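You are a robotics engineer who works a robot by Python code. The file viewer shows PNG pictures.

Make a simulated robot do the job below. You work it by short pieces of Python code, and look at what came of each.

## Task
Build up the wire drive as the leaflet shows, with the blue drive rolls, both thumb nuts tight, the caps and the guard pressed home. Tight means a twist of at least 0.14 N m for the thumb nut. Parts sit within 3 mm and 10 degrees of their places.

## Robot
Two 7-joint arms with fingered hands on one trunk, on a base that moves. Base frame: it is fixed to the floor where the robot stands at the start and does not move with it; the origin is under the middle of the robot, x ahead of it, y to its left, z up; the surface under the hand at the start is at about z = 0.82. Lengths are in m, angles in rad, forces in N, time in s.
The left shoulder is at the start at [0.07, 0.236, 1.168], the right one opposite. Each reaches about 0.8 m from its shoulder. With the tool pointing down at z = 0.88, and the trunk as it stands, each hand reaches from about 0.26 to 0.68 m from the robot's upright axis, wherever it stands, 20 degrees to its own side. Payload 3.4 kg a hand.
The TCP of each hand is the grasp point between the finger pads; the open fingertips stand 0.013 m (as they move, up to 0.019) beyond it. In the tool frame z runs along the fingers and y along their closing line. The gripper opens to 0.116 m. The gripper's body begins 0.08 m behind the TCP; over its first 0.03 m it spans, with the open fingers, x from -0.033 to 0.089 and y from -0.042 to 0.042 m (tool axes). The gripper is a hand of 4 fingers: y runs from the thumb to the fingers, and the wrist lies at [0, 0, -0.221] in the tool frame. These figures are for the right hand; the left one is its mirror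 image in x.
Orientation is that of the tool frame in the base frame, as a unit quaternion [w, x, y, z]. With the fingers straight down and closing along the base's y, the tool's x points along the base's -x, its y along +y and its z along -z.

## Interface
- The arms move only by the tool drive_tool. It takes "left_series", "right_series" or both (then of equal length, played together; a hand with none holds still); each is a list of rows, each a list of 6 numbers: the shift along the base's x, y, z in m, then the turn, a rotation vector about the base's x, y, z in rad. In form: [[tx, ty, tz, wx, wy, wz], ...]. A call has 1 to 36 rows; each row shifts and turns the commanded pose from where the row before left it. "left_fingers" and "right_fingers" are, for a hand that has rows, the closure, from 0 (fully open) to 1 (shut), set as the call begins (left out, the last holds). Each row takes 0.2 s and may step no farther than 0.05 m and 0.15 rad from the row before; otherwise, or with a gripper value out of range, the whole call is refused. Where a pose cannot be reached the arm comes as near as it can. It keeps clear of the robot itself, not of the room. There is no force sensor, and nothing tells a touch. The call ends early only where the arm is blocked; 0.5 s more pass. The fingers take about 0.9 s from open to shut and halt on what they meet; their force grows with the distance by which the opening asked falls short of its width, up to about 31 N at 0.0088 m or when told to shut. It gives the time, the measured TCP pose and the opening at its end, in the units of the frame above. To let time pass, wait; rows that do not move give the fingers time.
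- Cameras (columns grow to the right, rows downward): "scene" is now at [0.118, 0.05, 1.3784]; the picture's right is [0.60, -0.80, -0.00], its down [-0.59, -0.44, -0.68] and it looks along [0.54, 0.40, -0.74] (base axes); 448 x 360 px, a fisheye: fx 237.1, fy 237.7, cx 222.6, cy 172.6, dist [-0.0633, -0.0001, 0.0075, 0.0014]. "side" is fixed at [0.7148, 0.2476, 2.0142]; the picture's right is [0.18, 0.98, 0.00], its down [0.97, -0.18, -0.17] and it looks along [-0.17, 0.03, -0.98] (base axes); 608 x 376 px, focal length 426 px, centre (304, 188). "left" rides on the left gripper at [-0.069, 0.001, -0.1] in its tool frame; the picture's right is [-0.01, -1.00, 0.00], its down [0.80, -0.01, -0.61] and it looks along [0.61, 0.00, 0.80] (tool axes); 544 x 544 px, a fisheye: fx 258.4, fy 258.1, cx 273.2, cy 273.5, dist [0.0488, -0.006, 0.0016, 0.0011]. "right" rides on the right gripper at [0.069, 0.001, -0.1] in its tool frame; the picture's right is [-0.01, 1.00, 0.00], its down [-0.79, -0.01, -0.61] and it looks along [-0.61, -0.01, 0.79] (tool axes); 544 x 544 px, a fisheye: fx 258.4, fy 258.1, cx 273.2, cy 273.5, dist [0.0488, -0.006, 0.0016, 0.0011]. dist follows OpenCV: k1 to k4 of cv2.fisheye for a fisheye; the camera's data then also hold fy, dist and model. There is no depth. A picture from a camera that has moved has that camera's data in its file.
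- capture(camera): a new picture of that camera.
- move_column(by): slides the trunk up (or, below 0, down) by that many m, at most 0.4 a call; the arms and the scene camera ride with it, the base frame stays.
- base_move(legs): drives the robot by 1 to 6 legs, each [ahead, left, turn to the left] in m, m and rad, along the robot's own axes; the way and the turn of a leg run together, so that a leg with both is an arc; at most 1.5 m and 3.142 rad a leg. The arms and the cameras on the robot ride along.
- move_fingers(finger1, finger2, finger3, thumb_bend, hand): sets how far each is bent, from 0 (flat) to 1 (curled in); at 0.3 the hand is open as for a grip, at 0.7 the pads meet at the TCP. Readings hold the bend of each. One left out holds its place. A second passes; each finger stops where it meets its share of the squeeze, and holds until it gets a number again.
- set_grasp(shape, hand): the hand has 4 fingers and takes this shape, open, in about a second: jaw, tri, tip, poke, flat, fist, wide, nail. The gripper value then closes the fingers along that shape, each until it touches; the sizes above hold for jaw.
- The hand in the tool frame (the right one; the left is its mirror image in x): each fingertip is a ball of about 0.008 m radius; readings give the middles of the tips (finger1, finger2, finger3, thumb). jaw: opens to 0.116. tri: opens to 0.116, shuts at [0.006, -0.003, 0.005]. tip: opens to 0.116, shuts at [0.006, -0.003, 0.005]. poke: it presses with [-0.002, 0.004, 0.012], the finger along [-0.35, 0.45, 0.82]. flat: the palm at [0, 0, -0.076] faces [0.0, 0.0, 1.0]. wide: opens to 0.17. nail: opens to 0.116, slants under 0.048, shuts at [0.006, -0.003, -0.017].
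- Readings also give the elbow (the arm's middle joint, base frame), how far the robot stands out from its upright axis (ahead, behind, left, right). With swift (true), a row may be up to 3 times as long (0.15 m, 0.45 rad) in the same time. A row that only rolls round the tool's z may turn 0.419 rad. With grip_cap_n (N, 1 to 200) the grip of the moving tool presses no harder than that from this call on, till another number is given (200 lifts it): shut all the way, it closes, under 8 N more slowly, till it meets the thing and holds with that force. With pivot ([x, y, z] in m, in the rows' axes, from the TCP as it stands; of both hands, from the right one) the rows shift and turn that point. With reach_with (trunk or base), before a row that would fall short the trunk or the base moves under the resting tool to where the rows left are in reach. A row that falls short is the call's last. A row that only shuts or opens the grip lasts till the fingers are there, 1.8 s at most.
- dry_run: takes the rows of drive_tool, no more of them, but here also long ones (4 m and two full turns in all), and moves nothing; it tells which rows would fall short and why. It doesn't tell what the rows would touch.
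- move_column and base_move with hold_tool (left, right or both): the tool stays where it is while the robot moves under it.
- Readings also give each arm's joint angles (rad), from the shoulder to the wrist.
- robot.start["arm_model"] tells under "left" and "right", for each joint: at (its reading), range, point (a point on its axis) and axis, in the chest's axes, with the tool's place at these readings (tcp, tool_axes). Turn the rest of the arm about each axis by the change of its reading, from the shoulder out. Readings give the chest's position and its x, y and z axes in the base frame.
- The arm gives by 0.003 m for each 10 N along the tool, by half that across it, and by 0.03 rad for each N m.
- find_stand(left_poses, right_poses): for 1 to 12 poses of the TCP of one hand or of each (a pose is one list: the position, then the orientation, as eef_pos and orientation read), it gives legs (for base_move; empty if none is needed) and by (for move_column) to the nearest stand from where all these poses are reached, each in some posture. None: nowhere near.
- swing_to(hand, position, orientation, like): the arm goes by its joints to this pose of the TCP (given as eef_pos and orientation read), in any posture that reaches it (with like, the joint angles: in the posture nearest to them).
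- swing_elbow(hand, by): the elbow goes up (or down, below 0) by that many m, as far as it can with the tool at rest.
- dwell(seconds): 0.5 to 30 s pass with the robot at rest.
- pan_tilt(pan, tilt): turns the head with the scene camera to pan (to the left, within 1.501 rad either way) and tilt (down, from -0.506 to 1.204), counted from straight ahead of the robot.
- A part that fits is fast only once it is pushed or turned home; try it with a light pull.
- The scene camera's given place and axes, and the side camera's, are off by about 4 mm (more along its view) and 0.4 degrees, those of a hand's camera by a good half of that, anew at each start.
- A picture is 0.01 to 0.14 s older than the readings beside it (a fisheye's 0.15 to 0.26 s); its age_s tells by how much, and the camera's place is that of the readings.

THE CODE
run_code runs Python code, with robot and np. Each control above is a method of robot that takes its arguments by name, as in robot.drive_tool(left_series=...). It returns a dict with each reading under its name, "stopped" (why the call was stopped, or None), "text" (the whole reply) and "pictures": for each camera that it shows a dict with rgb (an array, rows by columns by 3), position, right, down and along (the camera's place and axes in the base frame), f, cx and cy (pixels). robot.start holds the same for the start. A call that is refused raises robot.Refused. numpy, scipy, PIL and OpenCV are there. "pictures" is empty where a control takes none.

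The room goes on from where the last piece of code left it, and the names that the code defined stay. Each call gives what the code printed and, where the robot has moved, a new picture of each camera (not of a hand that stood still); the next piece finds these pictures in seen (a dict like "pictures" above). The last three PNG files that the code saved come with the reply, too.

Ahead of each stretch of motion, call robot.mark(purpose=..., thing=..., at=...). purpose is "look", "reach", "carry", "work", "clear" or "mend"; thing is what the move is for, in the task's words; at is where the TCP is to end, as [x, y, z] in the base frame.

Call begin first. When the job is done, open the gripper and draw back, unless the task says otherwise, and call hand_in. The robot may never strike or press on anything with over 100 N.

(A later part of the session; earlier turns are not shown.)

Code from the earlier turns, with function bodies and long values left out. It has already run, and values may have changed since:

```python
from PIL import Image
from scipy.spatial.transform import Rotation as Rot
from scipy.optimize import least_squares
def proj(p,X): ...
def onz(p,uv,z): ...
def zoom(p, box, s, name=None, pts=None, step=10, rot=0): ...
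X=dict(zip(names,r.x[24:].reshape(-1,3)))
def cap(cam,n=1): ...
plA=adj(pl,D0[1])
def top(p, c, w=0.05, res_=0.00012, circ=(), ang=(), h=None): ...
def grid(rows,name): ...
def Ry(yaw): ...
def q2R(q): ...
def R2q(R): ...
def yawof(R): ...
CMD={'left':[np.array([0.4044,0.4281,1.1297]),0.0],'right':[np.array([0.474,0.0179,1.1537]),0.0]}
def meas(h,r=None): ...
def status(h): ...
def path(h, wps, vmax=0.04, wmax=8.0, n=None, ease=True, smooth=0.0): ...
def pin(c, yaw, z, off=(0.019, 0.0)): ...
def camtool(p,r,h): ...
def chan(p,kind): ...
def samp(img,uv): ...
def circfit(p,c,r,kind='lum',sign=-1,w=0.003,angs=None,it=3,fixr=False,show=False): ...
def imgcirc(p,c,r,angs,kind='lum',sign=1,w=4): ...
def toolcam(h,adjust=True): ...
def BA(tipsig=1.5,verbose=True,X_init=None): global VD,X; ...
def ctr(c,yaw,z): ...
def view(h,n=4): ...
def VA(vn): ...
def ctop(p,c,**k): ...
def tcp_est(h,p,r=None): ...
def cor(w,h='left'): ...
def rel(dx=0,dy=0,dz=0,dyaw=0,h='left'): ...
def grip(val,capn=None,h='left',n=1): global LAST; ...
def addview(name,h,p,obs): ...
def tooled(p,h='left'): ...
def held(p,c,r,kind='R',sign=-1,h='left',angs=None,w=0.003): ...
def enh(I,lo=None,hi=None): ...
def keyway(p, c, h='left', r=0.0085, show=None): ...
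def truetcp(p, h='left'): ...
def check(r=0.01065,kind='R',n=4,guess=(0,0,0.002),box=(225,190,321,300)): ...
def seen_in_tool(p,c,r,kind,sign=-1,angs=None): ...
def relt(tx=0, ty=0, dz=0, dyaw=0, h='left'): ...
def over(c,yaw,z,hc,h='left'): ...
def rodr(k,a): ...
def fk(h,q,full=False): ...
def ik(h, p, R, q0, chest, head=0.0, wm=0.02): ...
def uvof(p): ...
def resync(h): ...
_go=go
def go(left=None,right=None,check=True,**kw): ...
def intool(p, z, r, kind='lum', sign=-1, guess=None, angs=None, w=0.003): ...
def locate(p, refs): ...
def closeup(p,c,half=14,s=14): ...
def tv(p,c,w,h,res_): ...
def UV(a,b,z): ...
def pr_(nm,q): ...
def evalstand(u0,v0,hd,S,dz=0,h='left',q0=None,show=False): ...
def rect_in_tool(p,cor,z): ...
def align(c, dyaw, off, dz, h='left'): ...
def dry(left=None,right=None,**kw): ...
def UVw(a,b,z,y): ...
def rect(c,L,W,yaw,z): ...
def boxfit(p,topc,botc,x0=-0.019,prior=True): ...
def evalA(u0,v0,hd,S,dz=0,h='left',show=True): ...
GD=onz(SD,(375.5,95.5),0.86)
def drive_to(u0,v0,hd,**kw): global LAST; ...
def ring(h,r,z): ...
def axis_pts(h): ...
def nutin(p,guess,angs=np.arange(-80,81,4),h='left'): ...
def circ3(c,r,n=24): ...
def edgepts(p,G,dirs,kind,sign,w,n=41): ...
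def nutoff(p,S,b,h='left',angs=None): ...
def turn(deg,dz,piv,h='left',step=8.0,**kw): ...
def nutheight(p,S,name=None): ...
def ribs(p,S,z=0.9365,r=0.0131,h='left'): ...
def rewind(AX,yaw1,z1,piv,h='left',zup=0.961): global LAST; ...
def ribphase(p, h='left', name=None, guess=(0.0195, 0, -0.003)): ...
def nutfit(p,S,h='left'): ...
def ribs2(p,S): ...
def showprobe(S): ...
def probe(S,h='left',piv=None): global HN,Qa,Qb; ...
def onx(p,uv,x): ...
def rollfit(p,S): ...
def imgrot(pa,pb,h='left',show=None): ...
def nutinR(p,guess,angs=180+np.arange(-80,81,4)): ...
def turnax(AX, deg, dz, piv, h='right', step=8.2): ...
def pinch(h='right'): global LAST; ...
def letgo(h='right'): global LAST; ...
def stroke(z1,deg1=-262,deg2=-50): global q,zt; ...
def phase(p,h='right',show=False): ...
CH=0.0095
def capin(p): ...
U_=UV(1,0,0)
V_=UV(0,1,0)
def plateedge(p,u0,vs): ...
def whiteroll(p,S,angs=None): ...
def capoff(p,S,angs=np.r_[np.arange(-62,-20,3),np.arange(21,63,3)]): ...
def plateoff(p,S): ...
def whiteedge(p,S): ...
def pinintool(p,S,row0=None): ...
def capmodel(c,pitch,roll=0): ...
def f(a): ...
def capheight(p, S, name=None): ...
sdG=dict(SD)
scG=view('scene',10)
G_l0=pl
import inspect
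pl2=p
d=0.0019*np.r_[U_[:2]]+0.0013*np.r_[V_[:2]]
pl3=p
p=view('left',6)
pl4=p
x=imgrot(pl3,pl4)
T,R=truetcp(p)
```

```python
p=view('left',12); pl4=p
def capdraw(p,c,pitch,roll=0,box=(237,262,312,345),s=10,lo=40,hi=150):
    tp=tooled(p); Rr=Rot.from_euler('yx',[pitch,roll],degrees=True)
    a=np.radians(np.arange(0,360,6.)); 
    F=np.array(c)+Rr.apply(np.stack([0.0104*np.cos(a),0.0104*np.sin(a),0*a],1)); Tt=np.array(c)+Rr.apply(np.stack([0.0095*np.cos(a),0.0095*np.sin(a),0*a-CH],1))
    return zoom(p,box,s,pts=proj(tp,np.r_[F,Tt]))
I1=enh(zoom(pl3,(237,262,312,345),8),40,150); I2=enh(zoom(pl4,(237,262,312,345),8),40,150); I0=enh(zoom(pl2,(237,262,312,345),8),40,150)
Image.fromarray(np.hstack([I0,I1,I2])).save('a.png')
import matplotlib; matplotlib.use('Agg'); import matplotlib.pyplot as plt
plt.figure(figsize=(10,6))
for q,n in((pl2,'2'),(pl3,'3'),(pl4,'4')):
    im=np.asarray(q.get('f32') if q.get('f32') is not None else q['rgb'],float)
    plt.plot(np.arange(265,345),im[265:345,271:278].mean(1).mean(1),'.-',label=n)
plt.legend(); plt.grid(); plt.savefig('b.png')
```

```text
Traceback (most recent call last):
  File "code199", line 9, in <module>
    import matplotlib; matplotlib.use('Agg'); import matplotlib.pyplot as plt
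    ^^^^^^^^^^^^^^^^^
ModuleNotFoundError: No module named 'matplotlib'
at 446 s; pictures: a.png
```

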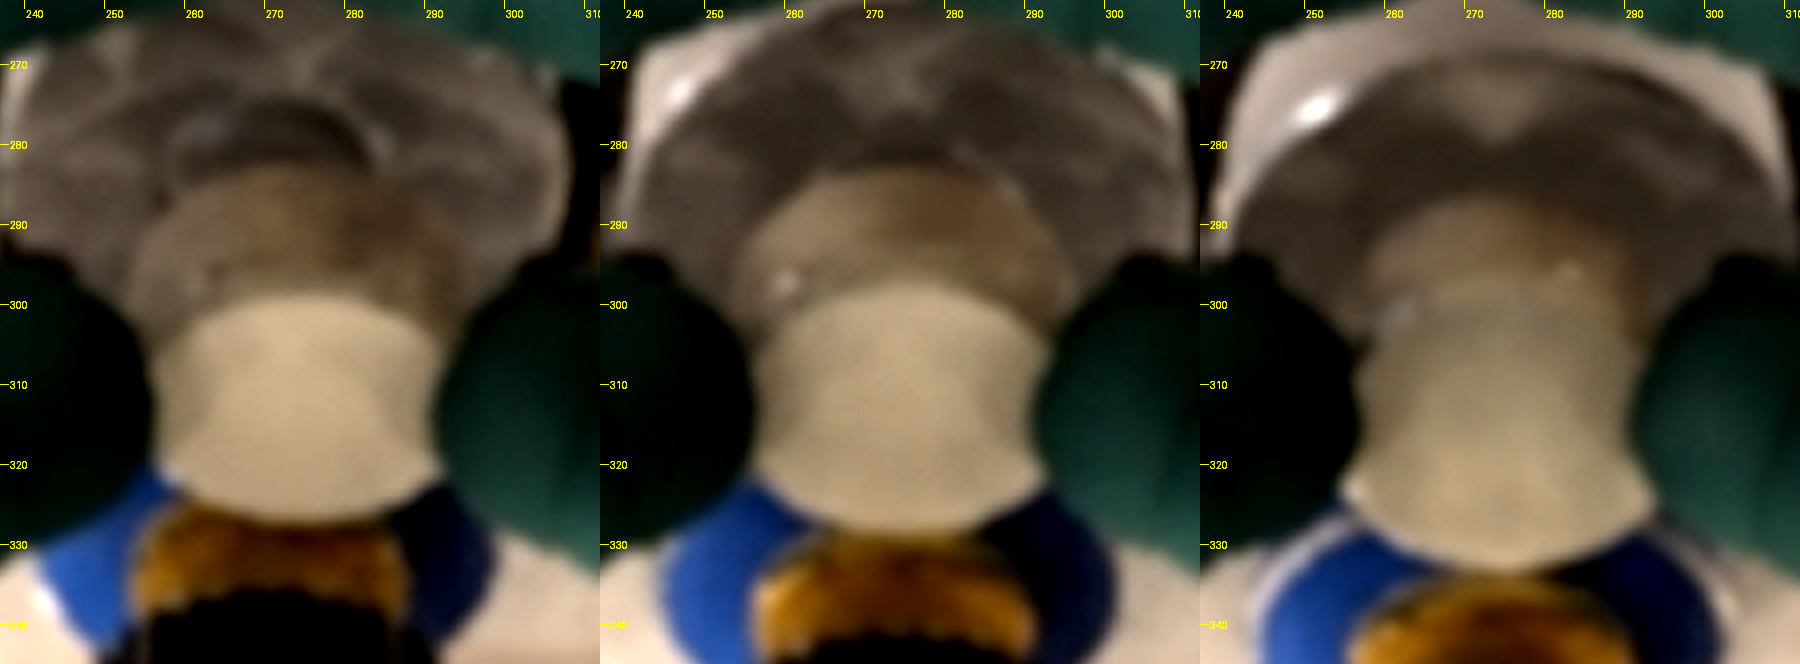

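```python
def cappose(rows,p):
    tp=tooled(p)
    def pts(q):
        c=np.array([q[0]*1e-3,-0.0005,q[1]*1e-3]); Rr=Rot.from_euler('y',q[2],degrees=True)
        return c+Rr.apply([[-0.0105,0,0],[-0.0097,0,-CH],[0.0097,0,-CH],[0.0105,0,0]])
    f=least_squares(lambda q:proj(tp,pts(q)[:3])[:,1]-rows,[19,-9,0.]); print(f.x.round(2),(pts(f.x)*1e3)[:,[0,2]].round(1).tolist()); return f.x
cappose([282.5,298.7,327.3],p);cappose([282.5,297.5,329.],p);cappose([286.5,297.5,333.3],p)
print(CH)
```

```text
[ 16.87 -10.53  -1.86] [[6.4, -10.9], [7.5, -20.3], [26.9, -19.7], [27.4, -10.2]]
[ 16.64 -11.67   2.84] [[6.2, -11.1], [6.5, -20.7], [25.9, -21.6], [27.1, -12.2]]
[ 21.59 -10.39  14.74] [[11.4, -7.7], [9.8, -17.1], [28.6, -22.0], [31.7, -13.1]]
0.0095
at 446 s; pictures: none, as the robot has not moved
```

```python
robot.mark(purpose='work',thing='cap',at=[0.4928,0.1083,0.908])
go(left=[relt(0.002,0,0)],vmax=0.006)
p=view('left',10); pl5=p
x=imgrot(pl4,pl5); print('u,v shift',x[:2]@np.array([U_[:2],V_[:2]]).T*1e3)
I1=enh(zoom(pl4,(237,262,312,345),8),40,150); I2=enh(zoom(pl5,(237,262,312,345),8),40,150)
Image.fromarray(np.hstack([I1,I2])).save('a.png')
```

```text
left t 446.1 pos [0.4925 0.1082 0.9083] err mm [-0.3 -0.1 -0.2] yaw 25.0 (cmd 25.0) tilt [-0.1 -0.4] w 0.0025 stopped None
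   tips [[-0.0189, 0.008, -0.0172], [0.0187, 0.015, -0.0183], [0.0194, -0.0144, -0.018], [-0.0185, -0.0039, -0.0186]] bend [0.75, 0.71, 0.71, 0.56] q [1.34, 0.295, -1.442, 1.66, -1.785, 1.642, 0.202] chest z 1.1714
79 pts; shift mm [-1.48 -0.34 -0.89] turn deg [0.03 0.02 0.02] med res 0.10
u,v shift [-1.4849  0.3092]
at 446 s; pictures: scene, side, a.png
```

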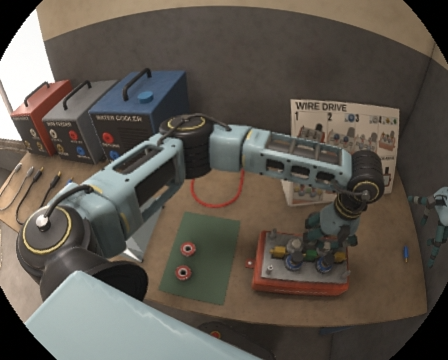

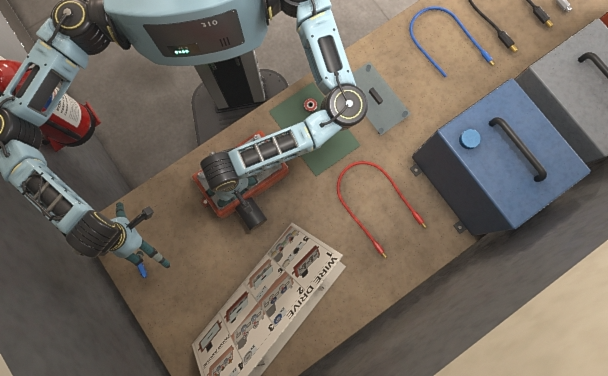

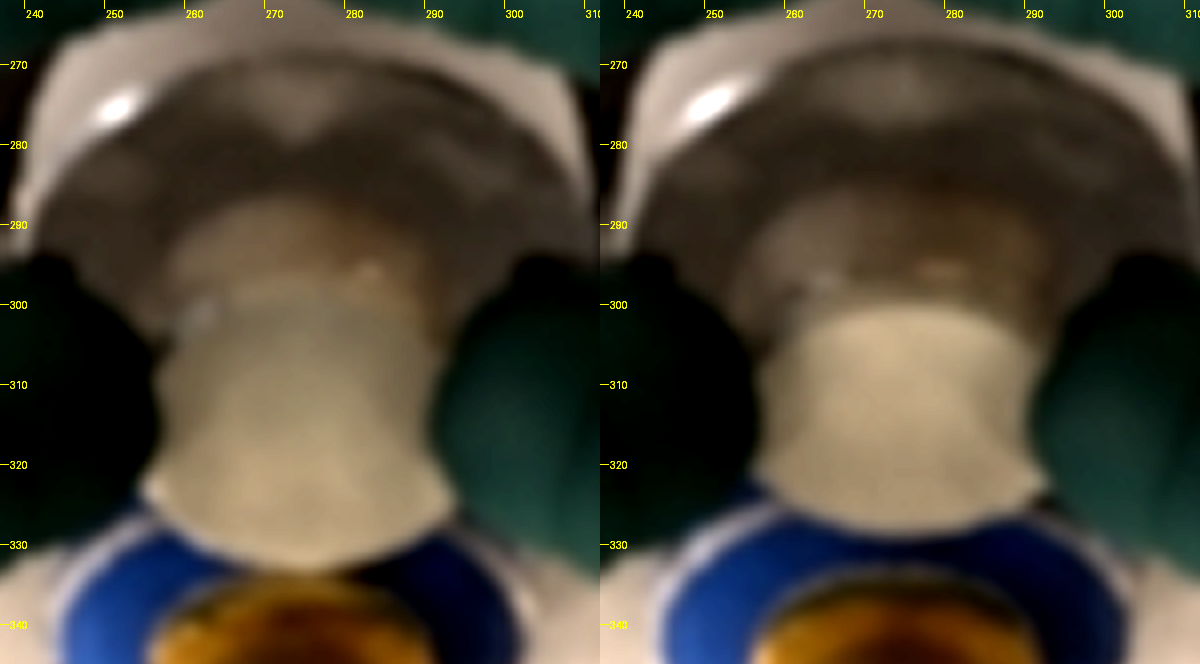

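```python
capin(p)
robot.mark(purpose='work',thing='cap',at=[0.4935,0.1085,0.913])
grip(0.76)
go(left=[relt(-0.001,0,0.019)],vmax=0.04)
p=view('left',8); pl6=p
capheight(p,'P2','a.png'); pinintool(p,'P2')
```

```text
cap foot [ 0.0191 -0.     -0.009 ] r 0.0099 e 0.20  top [ 0.0199 -0.0007 -0.0185] r 0.0097 e 0.08
left t 447.3 pos [0.4921 0.1082 0.9082] err mm [-0.7 -0.1 -0.3] yaw 25.0 (cmd 25.0) tilt [-0.1 -0.4] w 0.0276 stopped None
   tips [[-0.0184, 0.0214, -0.0173], [0.0191, 0.0214, -0.0183], [0.0195, -0.0223, -0.0175], [-0.0185, -0.0218, -0.0171]] bend [0.65, 0.64, 0.65, 0.48] q [1.339, 0.295, -1.442, 1.66, -1.785, 1.642, 0.204] chest z 1.1714
left t 448.1 pos [0.4935 0.1089 0.9252] err mm [-0.2  0.2 -2.3] yaw 25.1 (cmd 25.0) tilt [-0.1 -0.5] w 0.0274 stopped None
   tips [[-0.0184, 0.0214, -0.0173], [0.0191, 0.0214, -0.0183], [0.0195, -0.0223, -0.0175], [-0.0185, -0.0218, -0.0171]] bend [0.65, 0.64, 0.65, 0.48] q [1.368, 0.295, -1.417, 1.663, -1.756, 1.674, 0.204] chest z 1.1714
cap top z 0.9257 roll e 0.09
TCP z 0.9271 pin tip in tool [ 0.0219 -0.0008  0.0052] e 0.25  plate edge - roll 38.7 mm
at 448 s; pictures: scene, left, side, a.png
```

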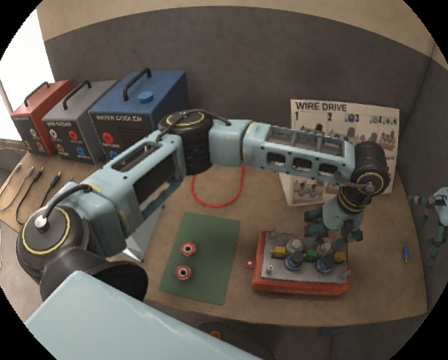

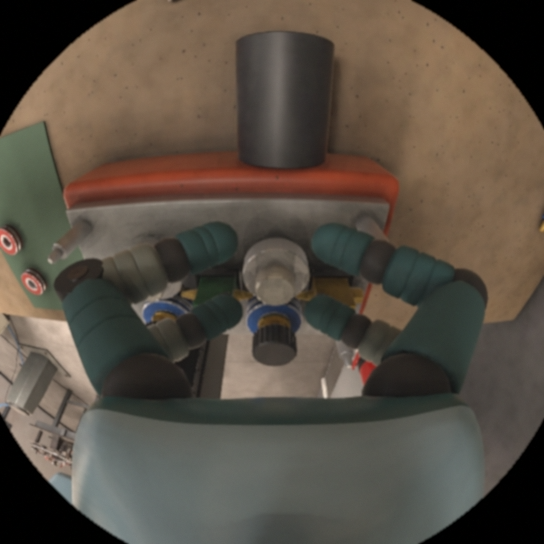

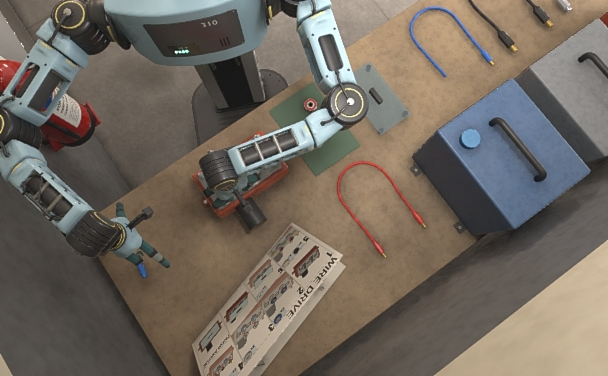

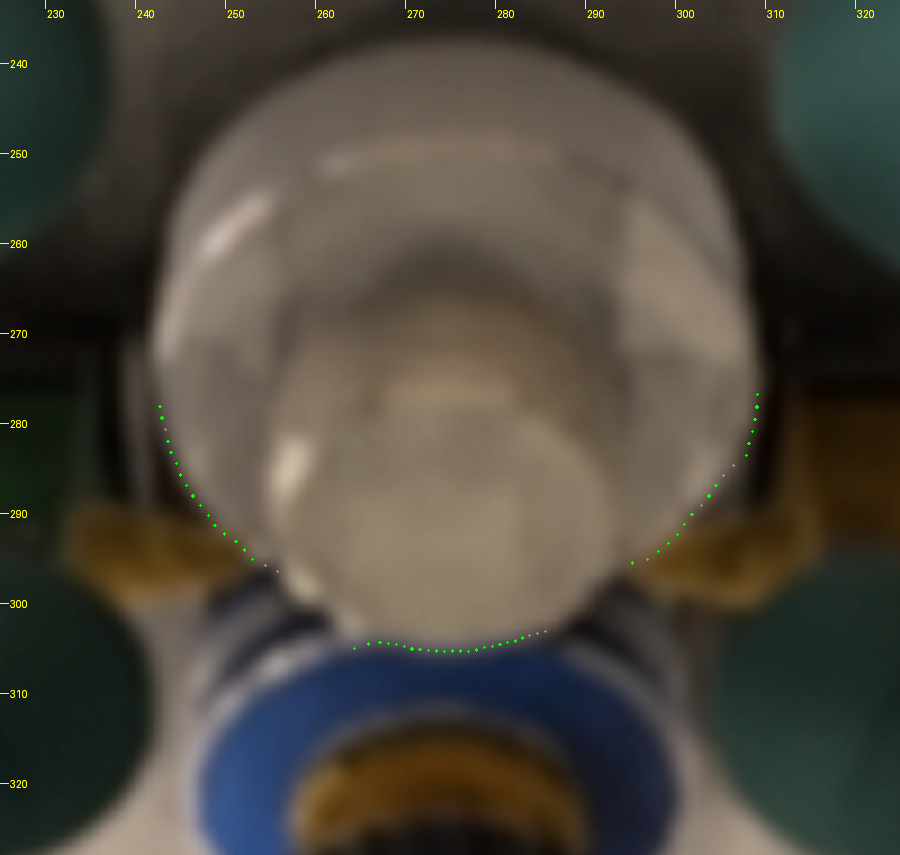

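```python
grip(1.0,20)
go(left=[relt(0.0005,0,-0.0225)],vmax=0.02)
p=view('left',6); pl7=p
Image.fromarray(enh(zoom(p,(212,225,332,365),7),10,220)).save('a.png'); print(CMD['left'])
```

```text
left t 450.0 pos [0.4935 0.1089 0.9253] err mm [-0.2  0.2 -2.2] yaw 25.1 (cmd 25.0) tilt [-0.1 -0.4] w 0.0 stopped None
   tips [[-0.0184, 0.0061, -0.0176], [0.0196, 0.0051, -0.0189], [0.0194, -0.0038, -0.018], [-0.0185, -0.0038, -0.0181]] bend [0.76, 0.77, 0.77, 0.57] q [1.368, 0.295, -1.417, 1.663, -1.754, 1.674, 0.204] chest z 1.1714
left t 451.1 pos [0.4941 0.1097 0.9118] err mm [0.9 1.2 6.8] yaw 25.1 (cmd 25.0) tilt [-0.5 -0.8] w 0.0 stopped None
   tips [[-0.0184, 0.0061, -0.0176], [0.0186, 0.0058, -0.0223], [0.0195, -0.0055, -0.0221], [-0.0185, -0.0038, -0.0181]] bend [0.76, 0.78, 0.78, 0.57] q [1.342, 0.297, -1.435, 1.651, -1.773, 1.644, 0.194] chest z 1.1728
[array([0.4932, 0.1085, 0.905 ]), 25.0]
at 451 s; pictures: scene, left, side, a.png
```

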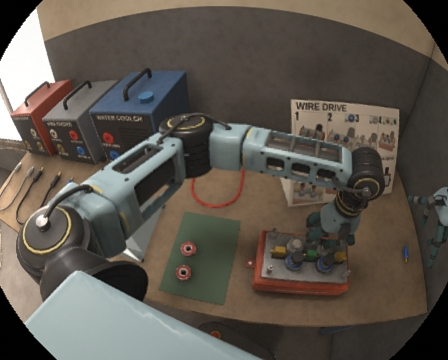

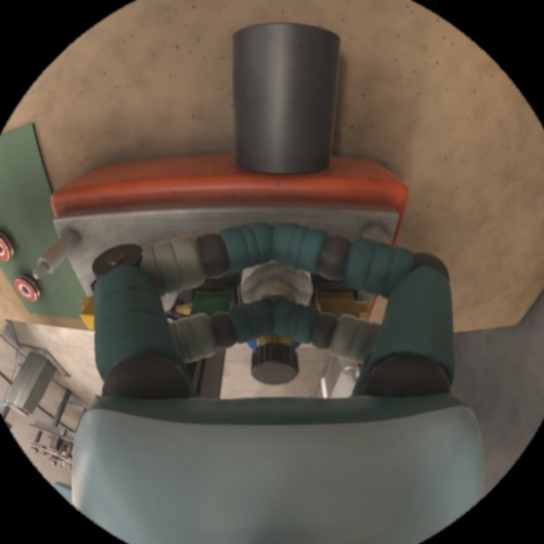

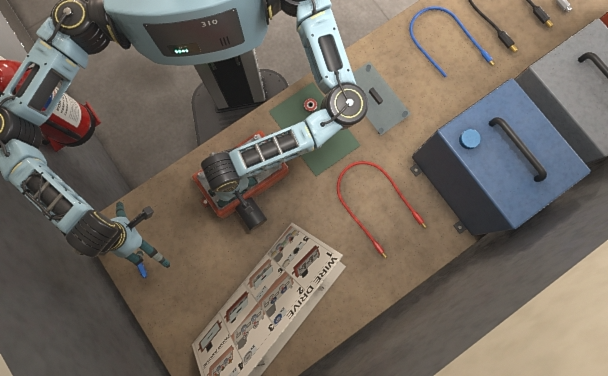

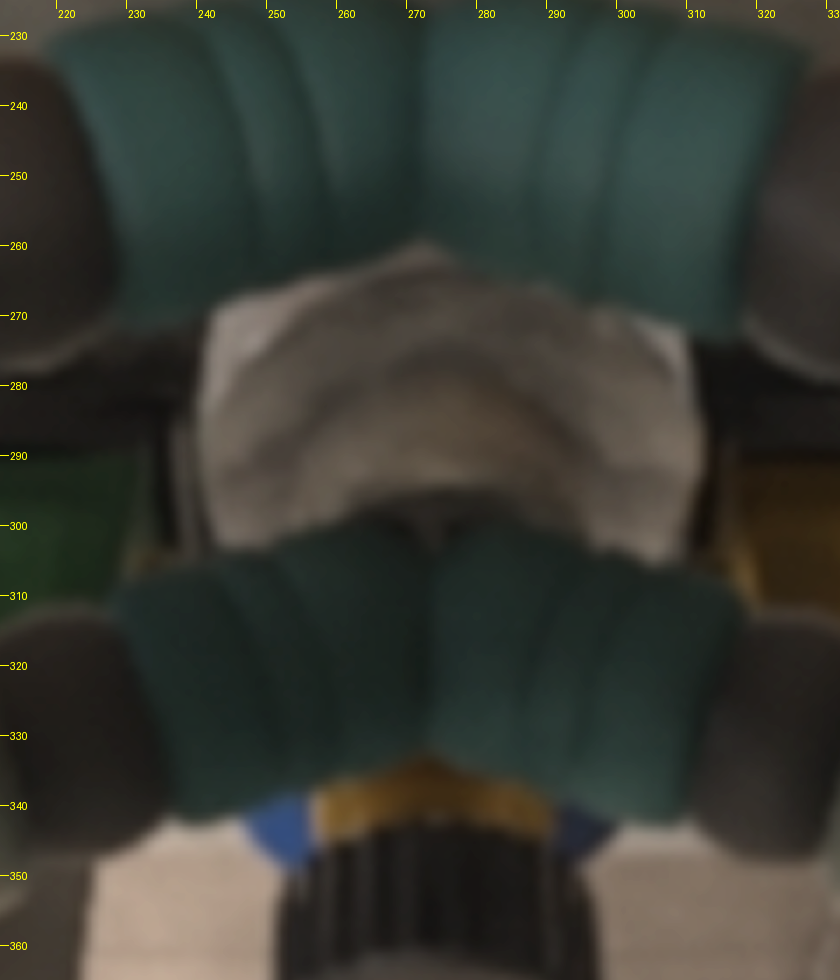

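```python
go(left=[rel(0,0,0.017)],vmax=0.04)
grip(0.76)
p=view('left',8); pl8=p
capheight(p,'P2','a.png'); pinintool(p,'P2'); print(CMD['left'])
```

```text
left t 452.0 pos [0.494  0.1079 0.9233] err mm [ 0.8 -0.6  1.3] yaw 25.1 (cmd 25.0) tilt [-0.3 -0.4] w 0.0 stopped None
   tips [[-0.0184, 0.0061, -0.0176], [0.0192, 0.0048, -0.019], [0.0187, -0.006, -0.0188], [-0.0185, -0.0038, -0.0181]] bend [0.76, 0.77, 0.77, 0.57] q [1.363, 0.295, -1.422, 1.665, -1.761, 1.665, 0.208] chest z 1.1714
left t 453.1 pos [0.4943 0.108  0.9233] err mm [ 1.1 -0.5  1.3] yaw 25.1 (cmd 25.0) tilt [-0.3 -0.4] w 0.0276 stopped None
   tips [[-0.0188, 0.0211, -0.0168], [0.0191, 0.0214, -0.0165], [0.019, -0.0228, -0.0173], [-0.0194, -0.022, -0.0184]] bend [0.65, 0.65, 0.64, 0.48] q [1.363, 0.295, -1.424, 1.665, -1.761, 1.665, 0.208] chest z 1.1715
cap top z 0.9248 roll e 0.15
TCP z 0.9227 pin tip in tool [0.0223 0.001  0.0007] e 0.23  plate edge - roll 40.7 mm
[array([0.4932, 0.1085, 0.922 ]), 25.0]
at 453 s; pictures: scene, left, side, a.png
```

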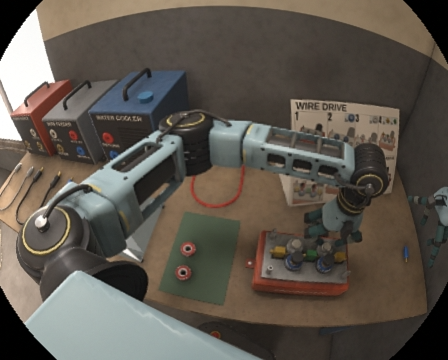

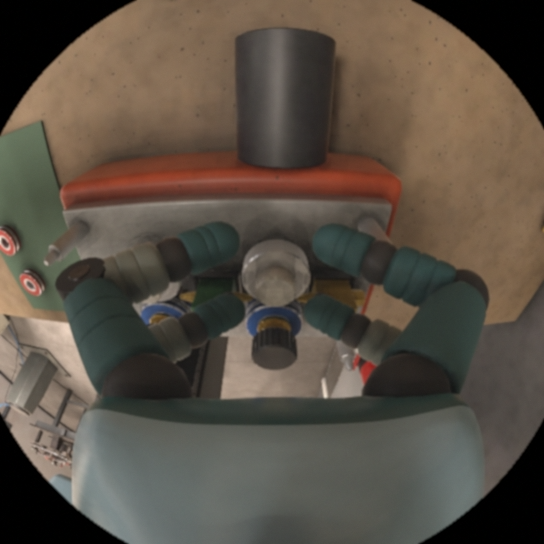

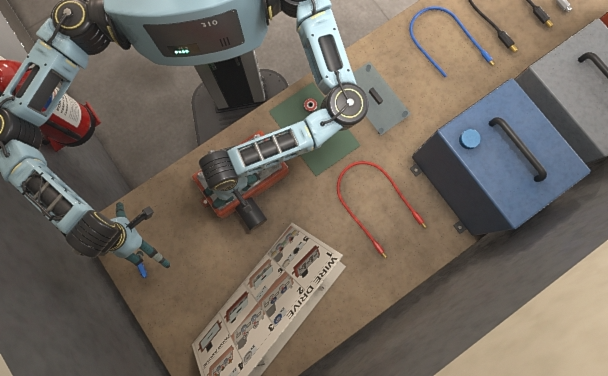

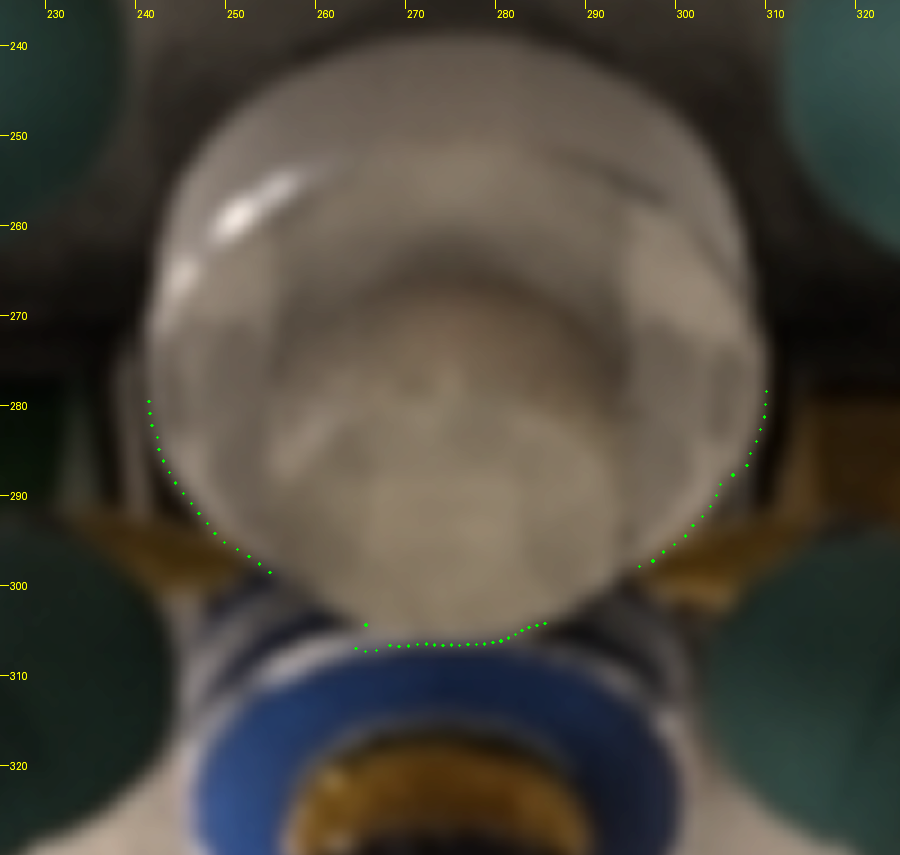

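```python
robot.mark(purpose='work',thing='cap',at=[0.4922,0.108,0.907])
go(left=[relt(0.002,0.0,-0.0155)],vmax=0.03)
grip(1.0,8)
pa=view('left',8)
Image.fromarray(enh(zoom(pa,(212,225,332,365),7),10,220)).save('a.png')
```

```text
left t 454.0 pos [0.492  0.1082 0.9061] err mm [ 0.6  0.6 -0.4] yaw 25.1 (cmd 25.0) tilt [-0.3 -0.4] w 0.028 stopped None
   tips [[-0.0188, 0.0211, -0.0168], [0.0194, 0.0214, -0.017], [0.019, -0.0228, -0.0173], [-0.0194, -0.022, -0.0184]] bend [0.64, 0.65, 0.64, 0.48] q [1.339, 0.293, -1.447, 1.663, -1.787, 1.639, 0.209] chest z 1.1715
left t 459.1 pos [0.4918 0.108  0.9061] err mm [ 0.4  0.4 -0.4] yaw 25.1 (cmd 25.0) tilt [-0.3 -0.4] w 0.0049 stopped None
   tips [[-0.0186, 0.0064, -0.0192], [0.0188, 0.0162, -0.0193], [0.0189, -0.0168, -0.0192], [-0.019, -0.005, -0.0184]] bend [0.76, 0.71, 0.7, 0.55] q [1.339, 0.293, -1.447, 1.663, -1.785, 1.639, 0.211] chest z 1.1715
at 459 s; pictures: scene, left, side, a.png
```

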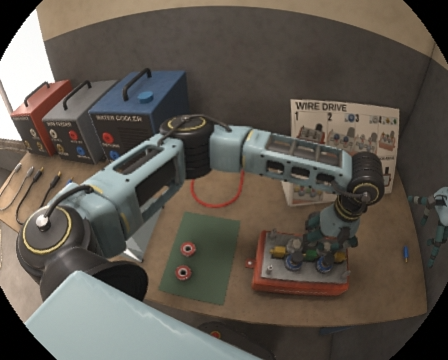

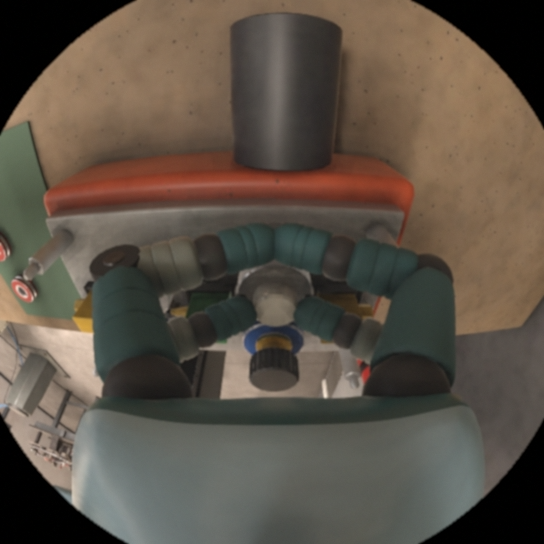

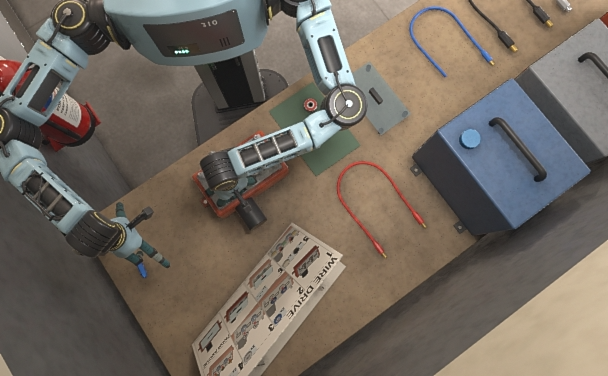

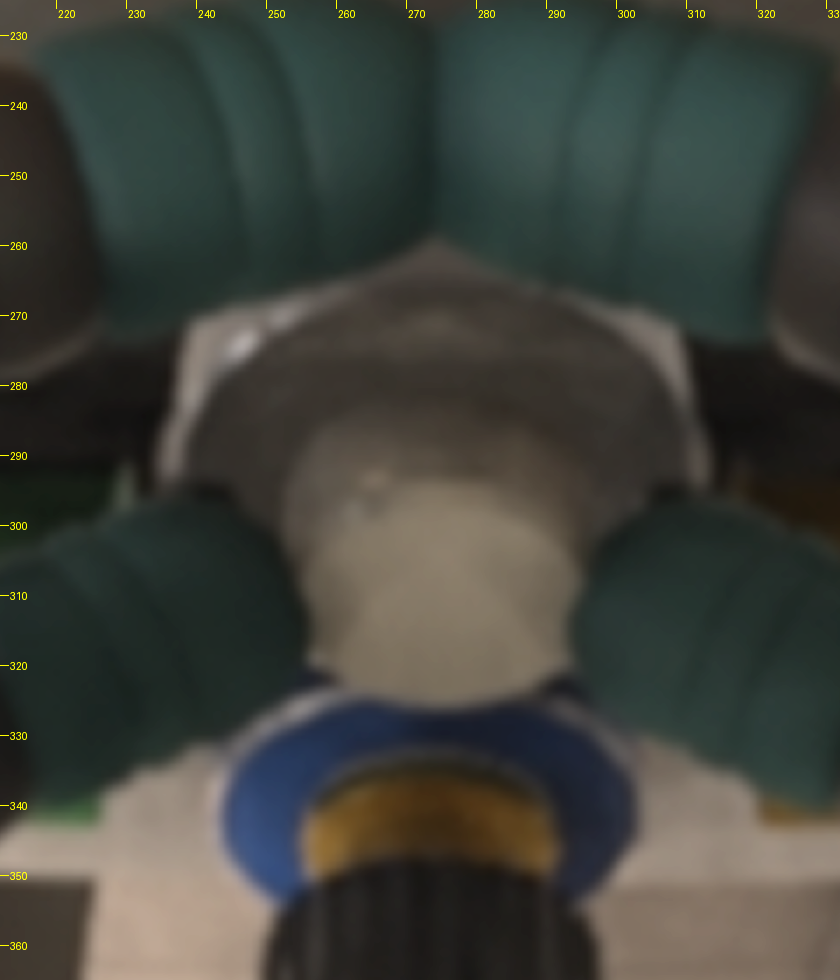

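```python
go(left=[rel(0,0,0.0055)],vmax=0.01)
pb=view('left',8)
x=imgrot(pa,pb)
Image.fromarray(np.hstack([enh(zoom(q,(227,252,322,355),8),20,170) for q in (pa,pb)])).save('a.png')
capheight(pa,'P2');capheight(pb,'P2')
```

```text
left t 459.8 pos [0.4908 0.1063 0.9116] err mm [-0.6 -1.3 -0.4] yaw 25.2 (cmd 25.0) tilt [-0.1 -0.4] w 0.0036 stopped None
   tips [[-0.0194, 0.0057, -0.0171], [0.0191, 0.0142, -0.0195], [0.0196, -0.0144, -0.0201], [-0.0195, -0.0067, -0.0184]] bend [0.76, 0.72, 0.72, 0.55] q [1.347, 0.293, -1.438, 1.665, -1.777, 1.648, 0.211] chest z 1.1715
66 pts; shift mm [0.43 0.02 5.03] turn deg [0.03 0.04 0.01] med res 0.11
cap top z 0.9197 roll e 0.55
cap top z 0.9288 roll e 0.48
at 460 s; pictures: scene, left, side, a.png
```

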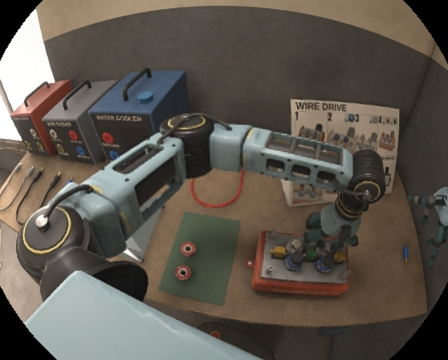

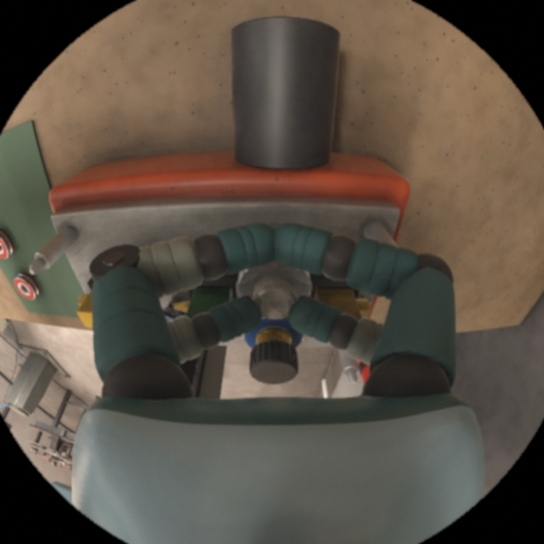

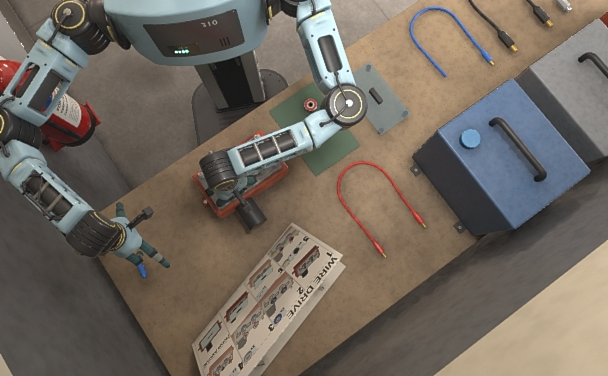

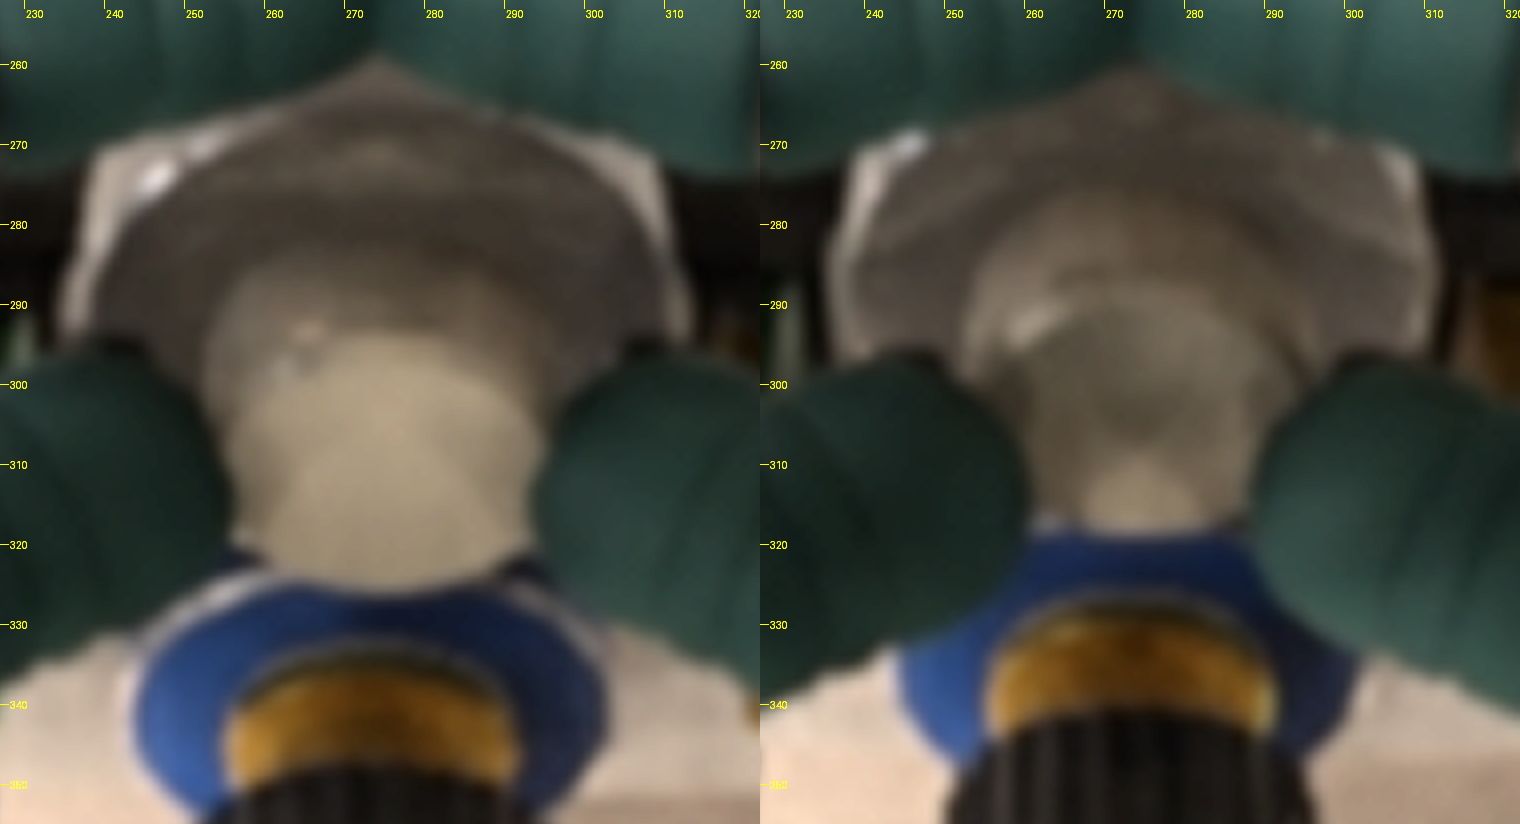

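```python
for n in ['sdG','scG','plA','G_l0']:
    q=globals()[n]; print(n,type(q),np.round(q['position'],3),proj(q,np.array(GD)).round(1))
def crop(q,c,hw,s,pts=None):
    m=proj(q,np.array(c)); return zoom(q,(int(m[0])-hw,int(m[1])-hw,int(m[0])+hw,int(m[1])+hw),s,pts=pts)
Image.fromarray(np.hstack([np.asarray(crop(sdG,GD,45,9)),np.asarray(crop(scG,GD,45,9))])).save('a.png')
Image.fromarray(np.hstack([np.asarray(crop(plA,GD,90,4.5)),np.asarray(crop(G_l0,GD,90,4.5))])).save('b.png')
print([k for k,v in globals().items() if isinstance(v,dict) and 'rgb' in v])
```

```text
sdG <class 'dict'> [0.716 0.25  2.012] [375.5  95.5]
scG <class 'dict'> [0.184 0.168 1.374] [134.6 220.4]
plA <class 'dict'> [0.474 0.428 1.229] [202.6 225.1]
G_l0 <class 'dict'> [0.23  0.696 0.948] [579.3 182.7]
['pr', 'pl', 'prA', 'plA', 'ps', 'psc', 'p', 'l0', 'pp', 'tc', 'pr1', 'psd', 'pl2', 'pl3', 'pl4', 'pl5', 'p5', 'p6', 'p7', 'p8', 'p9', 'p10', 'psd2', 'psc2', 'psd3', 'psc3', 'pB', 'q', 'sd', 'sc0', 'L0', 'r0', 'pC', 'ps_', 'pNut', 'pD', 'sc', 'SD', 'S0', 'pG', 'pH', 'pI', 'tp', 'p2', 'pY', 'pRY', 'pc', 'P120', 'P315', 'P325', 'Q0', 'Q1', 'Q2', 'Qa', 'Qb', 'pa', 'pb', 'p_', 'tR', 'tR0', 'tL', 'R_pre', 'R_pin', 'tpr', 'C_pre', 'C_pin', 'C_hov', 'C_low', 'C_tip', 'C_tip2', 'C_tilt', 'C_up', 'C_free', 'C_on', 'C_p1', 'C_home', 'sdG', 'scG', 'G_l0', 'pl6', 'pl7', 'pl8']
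at 460 s; pictures: a.png, b.png
```

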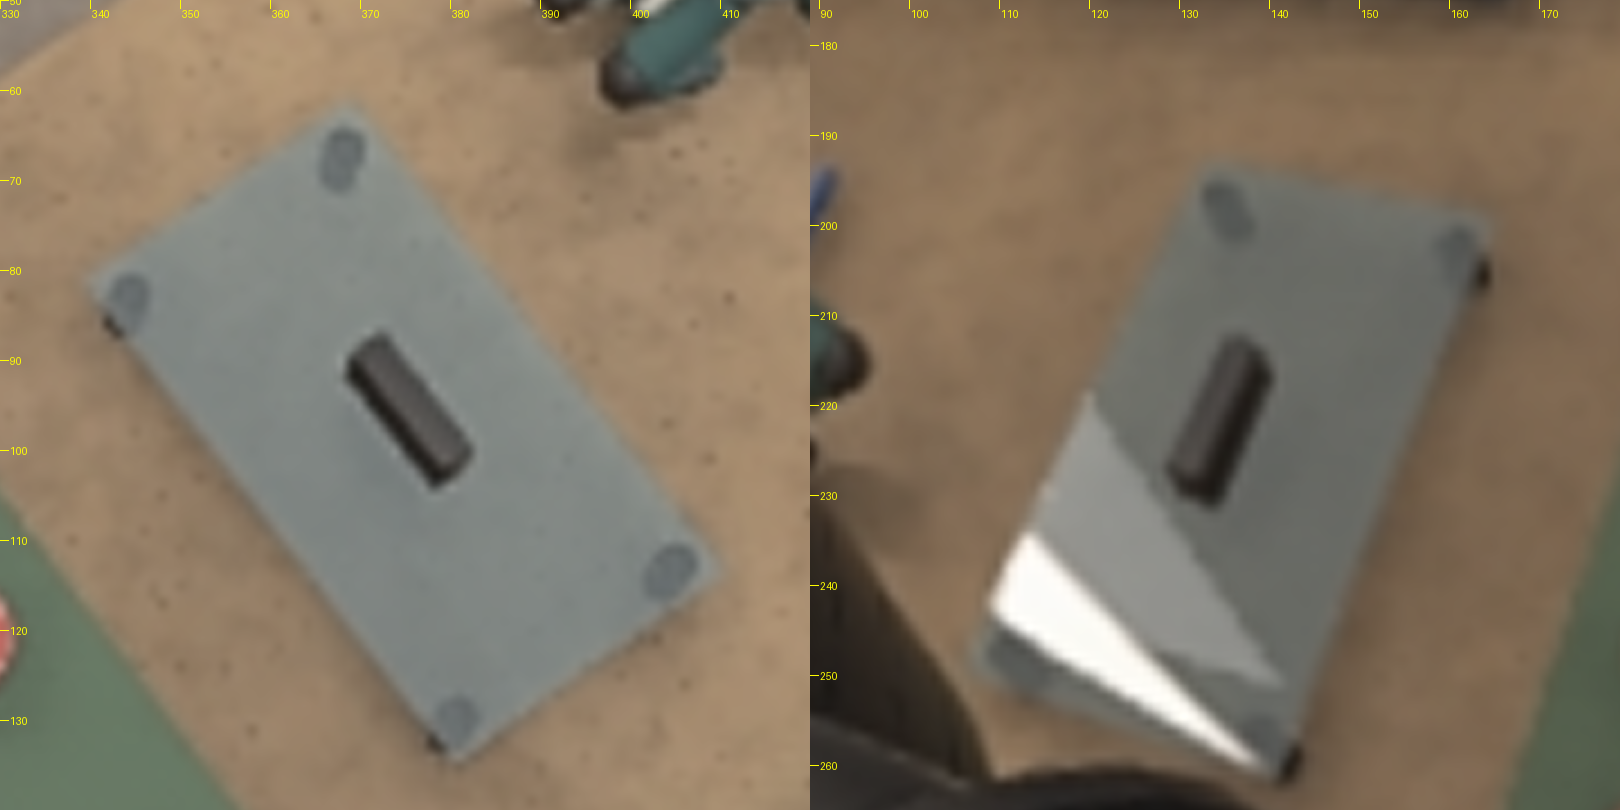

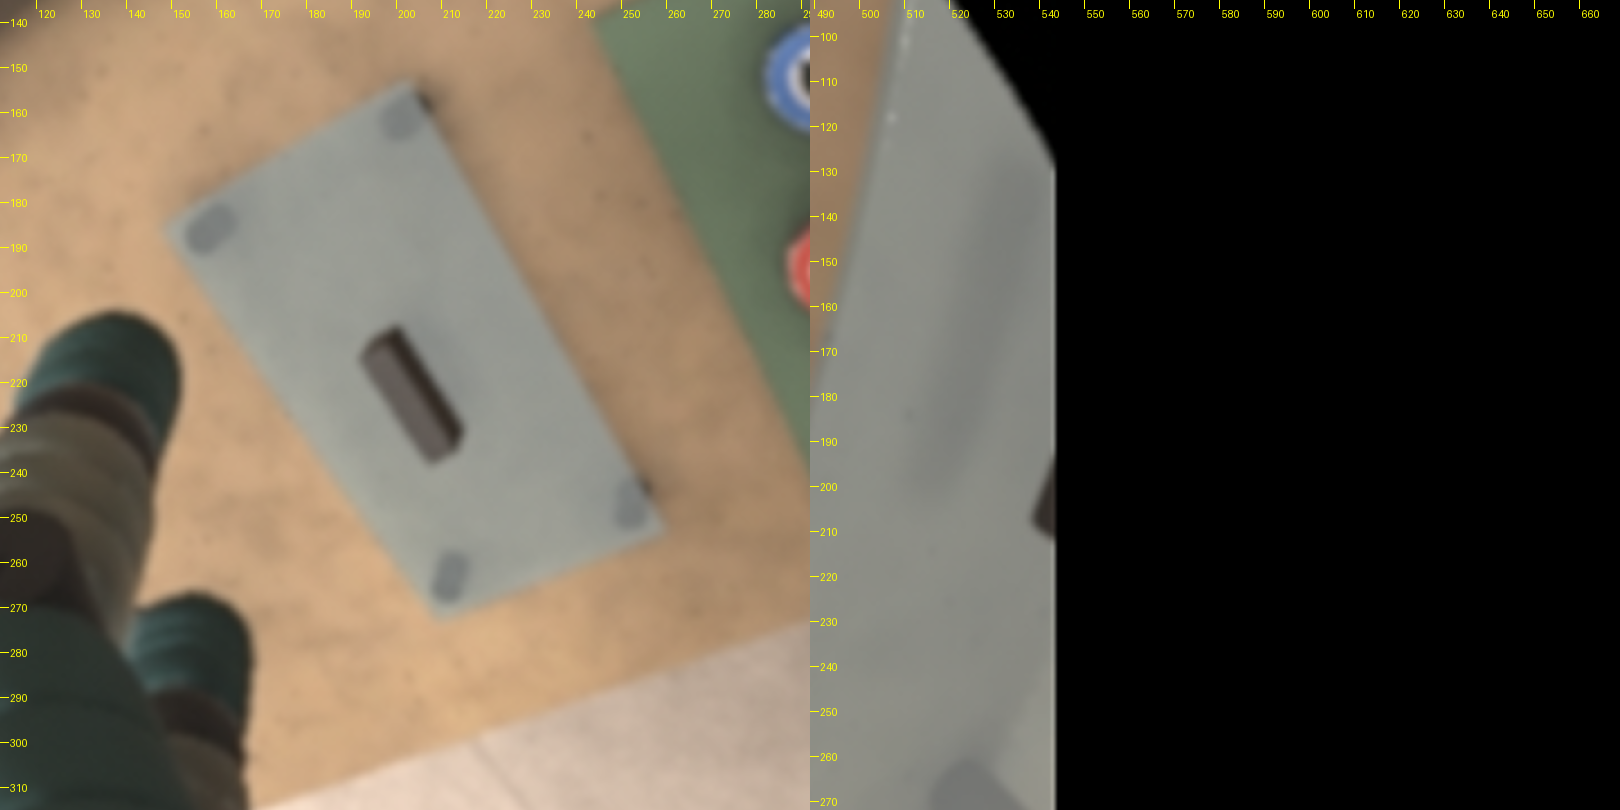

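```python
obsP={'sd':(sdG,{(-1,1):(368.6,61.2),(-1,-1):(339.3,81.4),(1,-1):(380.5,134.8),(1,1):(410.2,113.4)},{(-1,1):(372.3,87.0),(-1,-1):(369.3,89.3),(1,-1):(379.4,102.6),(1,1):(382.5,100.2)},{(-1,-1):(368.2,91.8),(1,-1):(378.2,104.5)}),
'sc':(scG,{(1,1):(132.2,192.5),(1,-1):(165.3,198.6),(-1,-1):(141.2,262.6),(-1,1):(106.3,249)},{(1,1):(135.2,212),(1,-1):(138.3,212.8),(-1,-1):(131.6,227.6),(-1,1):(128.5,226.8)},{(1,-1):(140.3,216.8),(-1,-1):(133.8,231.7)}),
'pl':(plA,{(1,-1):(202.9,152.6),(1,1):(148.0,185.3),(-1,1):(209.3,273.3),(-1,-1):(260,252.5)},{(1,1):(191.5,214.3),(1,-1):(196.3,211.5),(-1,-1):(212.2,235.3),(-1,1):(207.5,238.3)},{(1,-1):(200.2,207.3),(-1,-1):(215.2,230.5)})}
def gp(q,sx,sy,L,W,z):
    a=np.radians(q[2]); return np.array([q[0]+np.cos(a)*sx*L/2-np.sin(a)*sy*W/2,q[1]+np.sin(a)*sx*L/2+np.cos(a)*sy*W/2,z])
def res(q):
    o=[]
    for k,(n,(p_,A,B,C)) in enumerate(obsP.items()):
        off=q[9+2*k:11+2*k]
        for (sx,sy),px in A.items(): o+=list(proj(p_,gp(q,sx,sy,q[3],q[4],q[5]))+off-px)
        for (sx,sy),px in B.items(): o+=list(proj(p_,gp(q,sx,sy,q[6],q[7],q[8]))+off-px)
        for (sx,sy),px in C.items(): o+=list(proj(p_,gp(q,sx,sy,q[6],q[7],q[5]))+off-px)
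    return np.r_[o,q[9:]*np.array([2,2,.7,.7,.7,.7])]
f=least_squares(res,np.r_[0.288,0.539,25,0.2,0.11,0.845,0.05,0.012,0.865,np.zeros(6)],x_scale=[1e-3,1e-3,1]+[1e-3]*6+[1]*6)
print(f.x.round(4),np.abs(f.fun).mean(),uvof(np.r_[f.x[:2],0])); Gq=f.x.copy()
for px in [(343,87),(378.2,132.7)]: print(uvof(onz(sdG,np.array([px],float),0.82)[0])-uvof(np.r_[f.x[:2],0]))
print({k:np.round(v,4).tolist() for k,v in X.items()})
```

```text
[ 0.2865  0.54   25.0476  0.1992  0.1102  0.8394  0.0488  0.01    0.8602 -0.016  -0.1608 -0.4677 -0.6836  0.3109 -0.7948] 0.25642787136830564 [0.4871 0.3695]
[-0.0852 -0.0493]
[ 0.0879 -0.049 ]
{'G1': [0.4138, 0.1895, 0.8987], 'G2': [0.4441, 0.1244, 0.8984], 'G3': [0.4744, 0.0591, 0.8985], 'S1': [0.4117, 0.1488, 0.9272], 'S2': [0.4424, 0.0836, 0.9262], 'P1': [0.4461, 0.1647, 0.9215], 'P2': [0.476, 0.0995, 0.9216], 'postFL': [0.3671, 0.1858, 0.9332], 'postBL': [0.4472, 0.2224, 0.9337], 'postFR': [0.4402, 0.0271, 0.9344], 'postBR': [0.521, 0.0632, 0.9325], 'plFL': [0.3502, 0.1926, 0.8933], 'plBL': [0.4526, 0.2403, 0.8938], 'plBR': [0.5367, 0.055, 0.8944], 'plFR': [0.4344, 0.0091, 0.8958], 'W1': [0.3012, 0.2906, 0.8347], 'W2': [0.4122, 0.3359, 0.8346], 'B1': [0.3548, 0.3274, 0.8348], 'B2': [0.3967, 0.3954, 0.8346], 'R1': [0.2709, 0.3523, 0.8346], 'R2': [0.3281, 0.385, 0.8347], 'mat1': [0.2643, 0.2284, 0.822], 'mat2': [0.481, 0.3291, 0.8211], 'mat3': [0.4138, 0.4732, 0.822], 'mat4': [0.1976, 0.3732, 0.823], 'nut1': [0.5267, 0.4427, 0.8404], 'cap1': [0.5984, 0.5067, 0.8271], 'B2n': [0.3376, 0.3172, 0.8347]}
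at 460 s; pictures: none, as the robot has not moved
```

```python
for j in robot.start['arm_model']['left']['joints'] if 'joints' in robot.start['arm_model']['left'] else []: print(j['range'])
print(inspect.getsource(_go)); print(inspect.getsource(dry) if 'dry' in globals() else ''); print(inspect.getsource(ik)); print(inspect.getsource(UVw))
print(uvof(CMD['left'][0]))
```

```text
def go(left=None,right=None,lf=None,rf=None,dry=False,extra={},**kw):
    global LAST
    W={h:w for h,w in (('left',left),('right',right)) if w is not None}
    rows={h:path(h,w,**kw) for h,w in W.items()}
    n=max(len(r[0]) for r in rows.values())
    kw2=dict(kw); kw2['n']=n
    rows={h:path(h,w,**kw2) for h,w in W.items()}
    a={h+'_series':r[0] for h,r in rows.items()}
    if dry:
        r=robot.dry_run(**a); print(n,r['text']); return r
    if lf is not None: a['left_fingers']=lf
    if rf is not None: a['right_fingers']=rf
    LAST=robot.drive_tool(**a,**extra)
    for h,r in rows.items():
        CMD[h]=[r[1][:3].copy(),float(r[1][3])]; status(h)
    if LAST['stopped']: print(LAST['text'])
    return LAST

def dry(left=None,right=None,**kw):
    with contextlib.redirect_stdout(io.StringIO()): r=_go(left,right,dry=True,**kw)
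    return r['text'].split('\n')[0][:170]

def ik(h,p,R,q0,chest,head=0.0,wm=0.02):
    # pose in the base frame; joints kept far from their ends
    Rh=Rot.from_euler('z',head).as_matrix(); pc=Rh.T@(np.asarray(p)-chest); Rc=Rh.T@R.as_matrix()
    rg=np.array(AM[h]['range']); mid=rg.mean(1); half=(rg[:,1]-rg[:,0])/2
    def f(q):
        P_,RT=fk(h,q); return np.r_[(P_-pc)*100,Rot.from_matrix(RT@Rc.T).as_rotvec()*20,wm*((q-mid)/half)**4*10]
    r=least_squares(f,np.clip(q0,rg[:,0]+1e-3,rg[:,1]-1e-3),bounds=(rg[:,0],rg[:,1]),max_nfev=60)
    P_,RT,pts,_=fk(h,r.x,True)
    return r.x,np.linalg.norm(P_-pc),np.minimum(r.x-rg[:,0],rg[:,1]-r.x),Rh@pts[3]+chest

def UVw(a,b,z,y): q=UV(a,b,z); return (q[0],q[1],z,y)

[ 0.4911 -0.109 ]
at 460 s; pictures: none, as the robot has not moved
```

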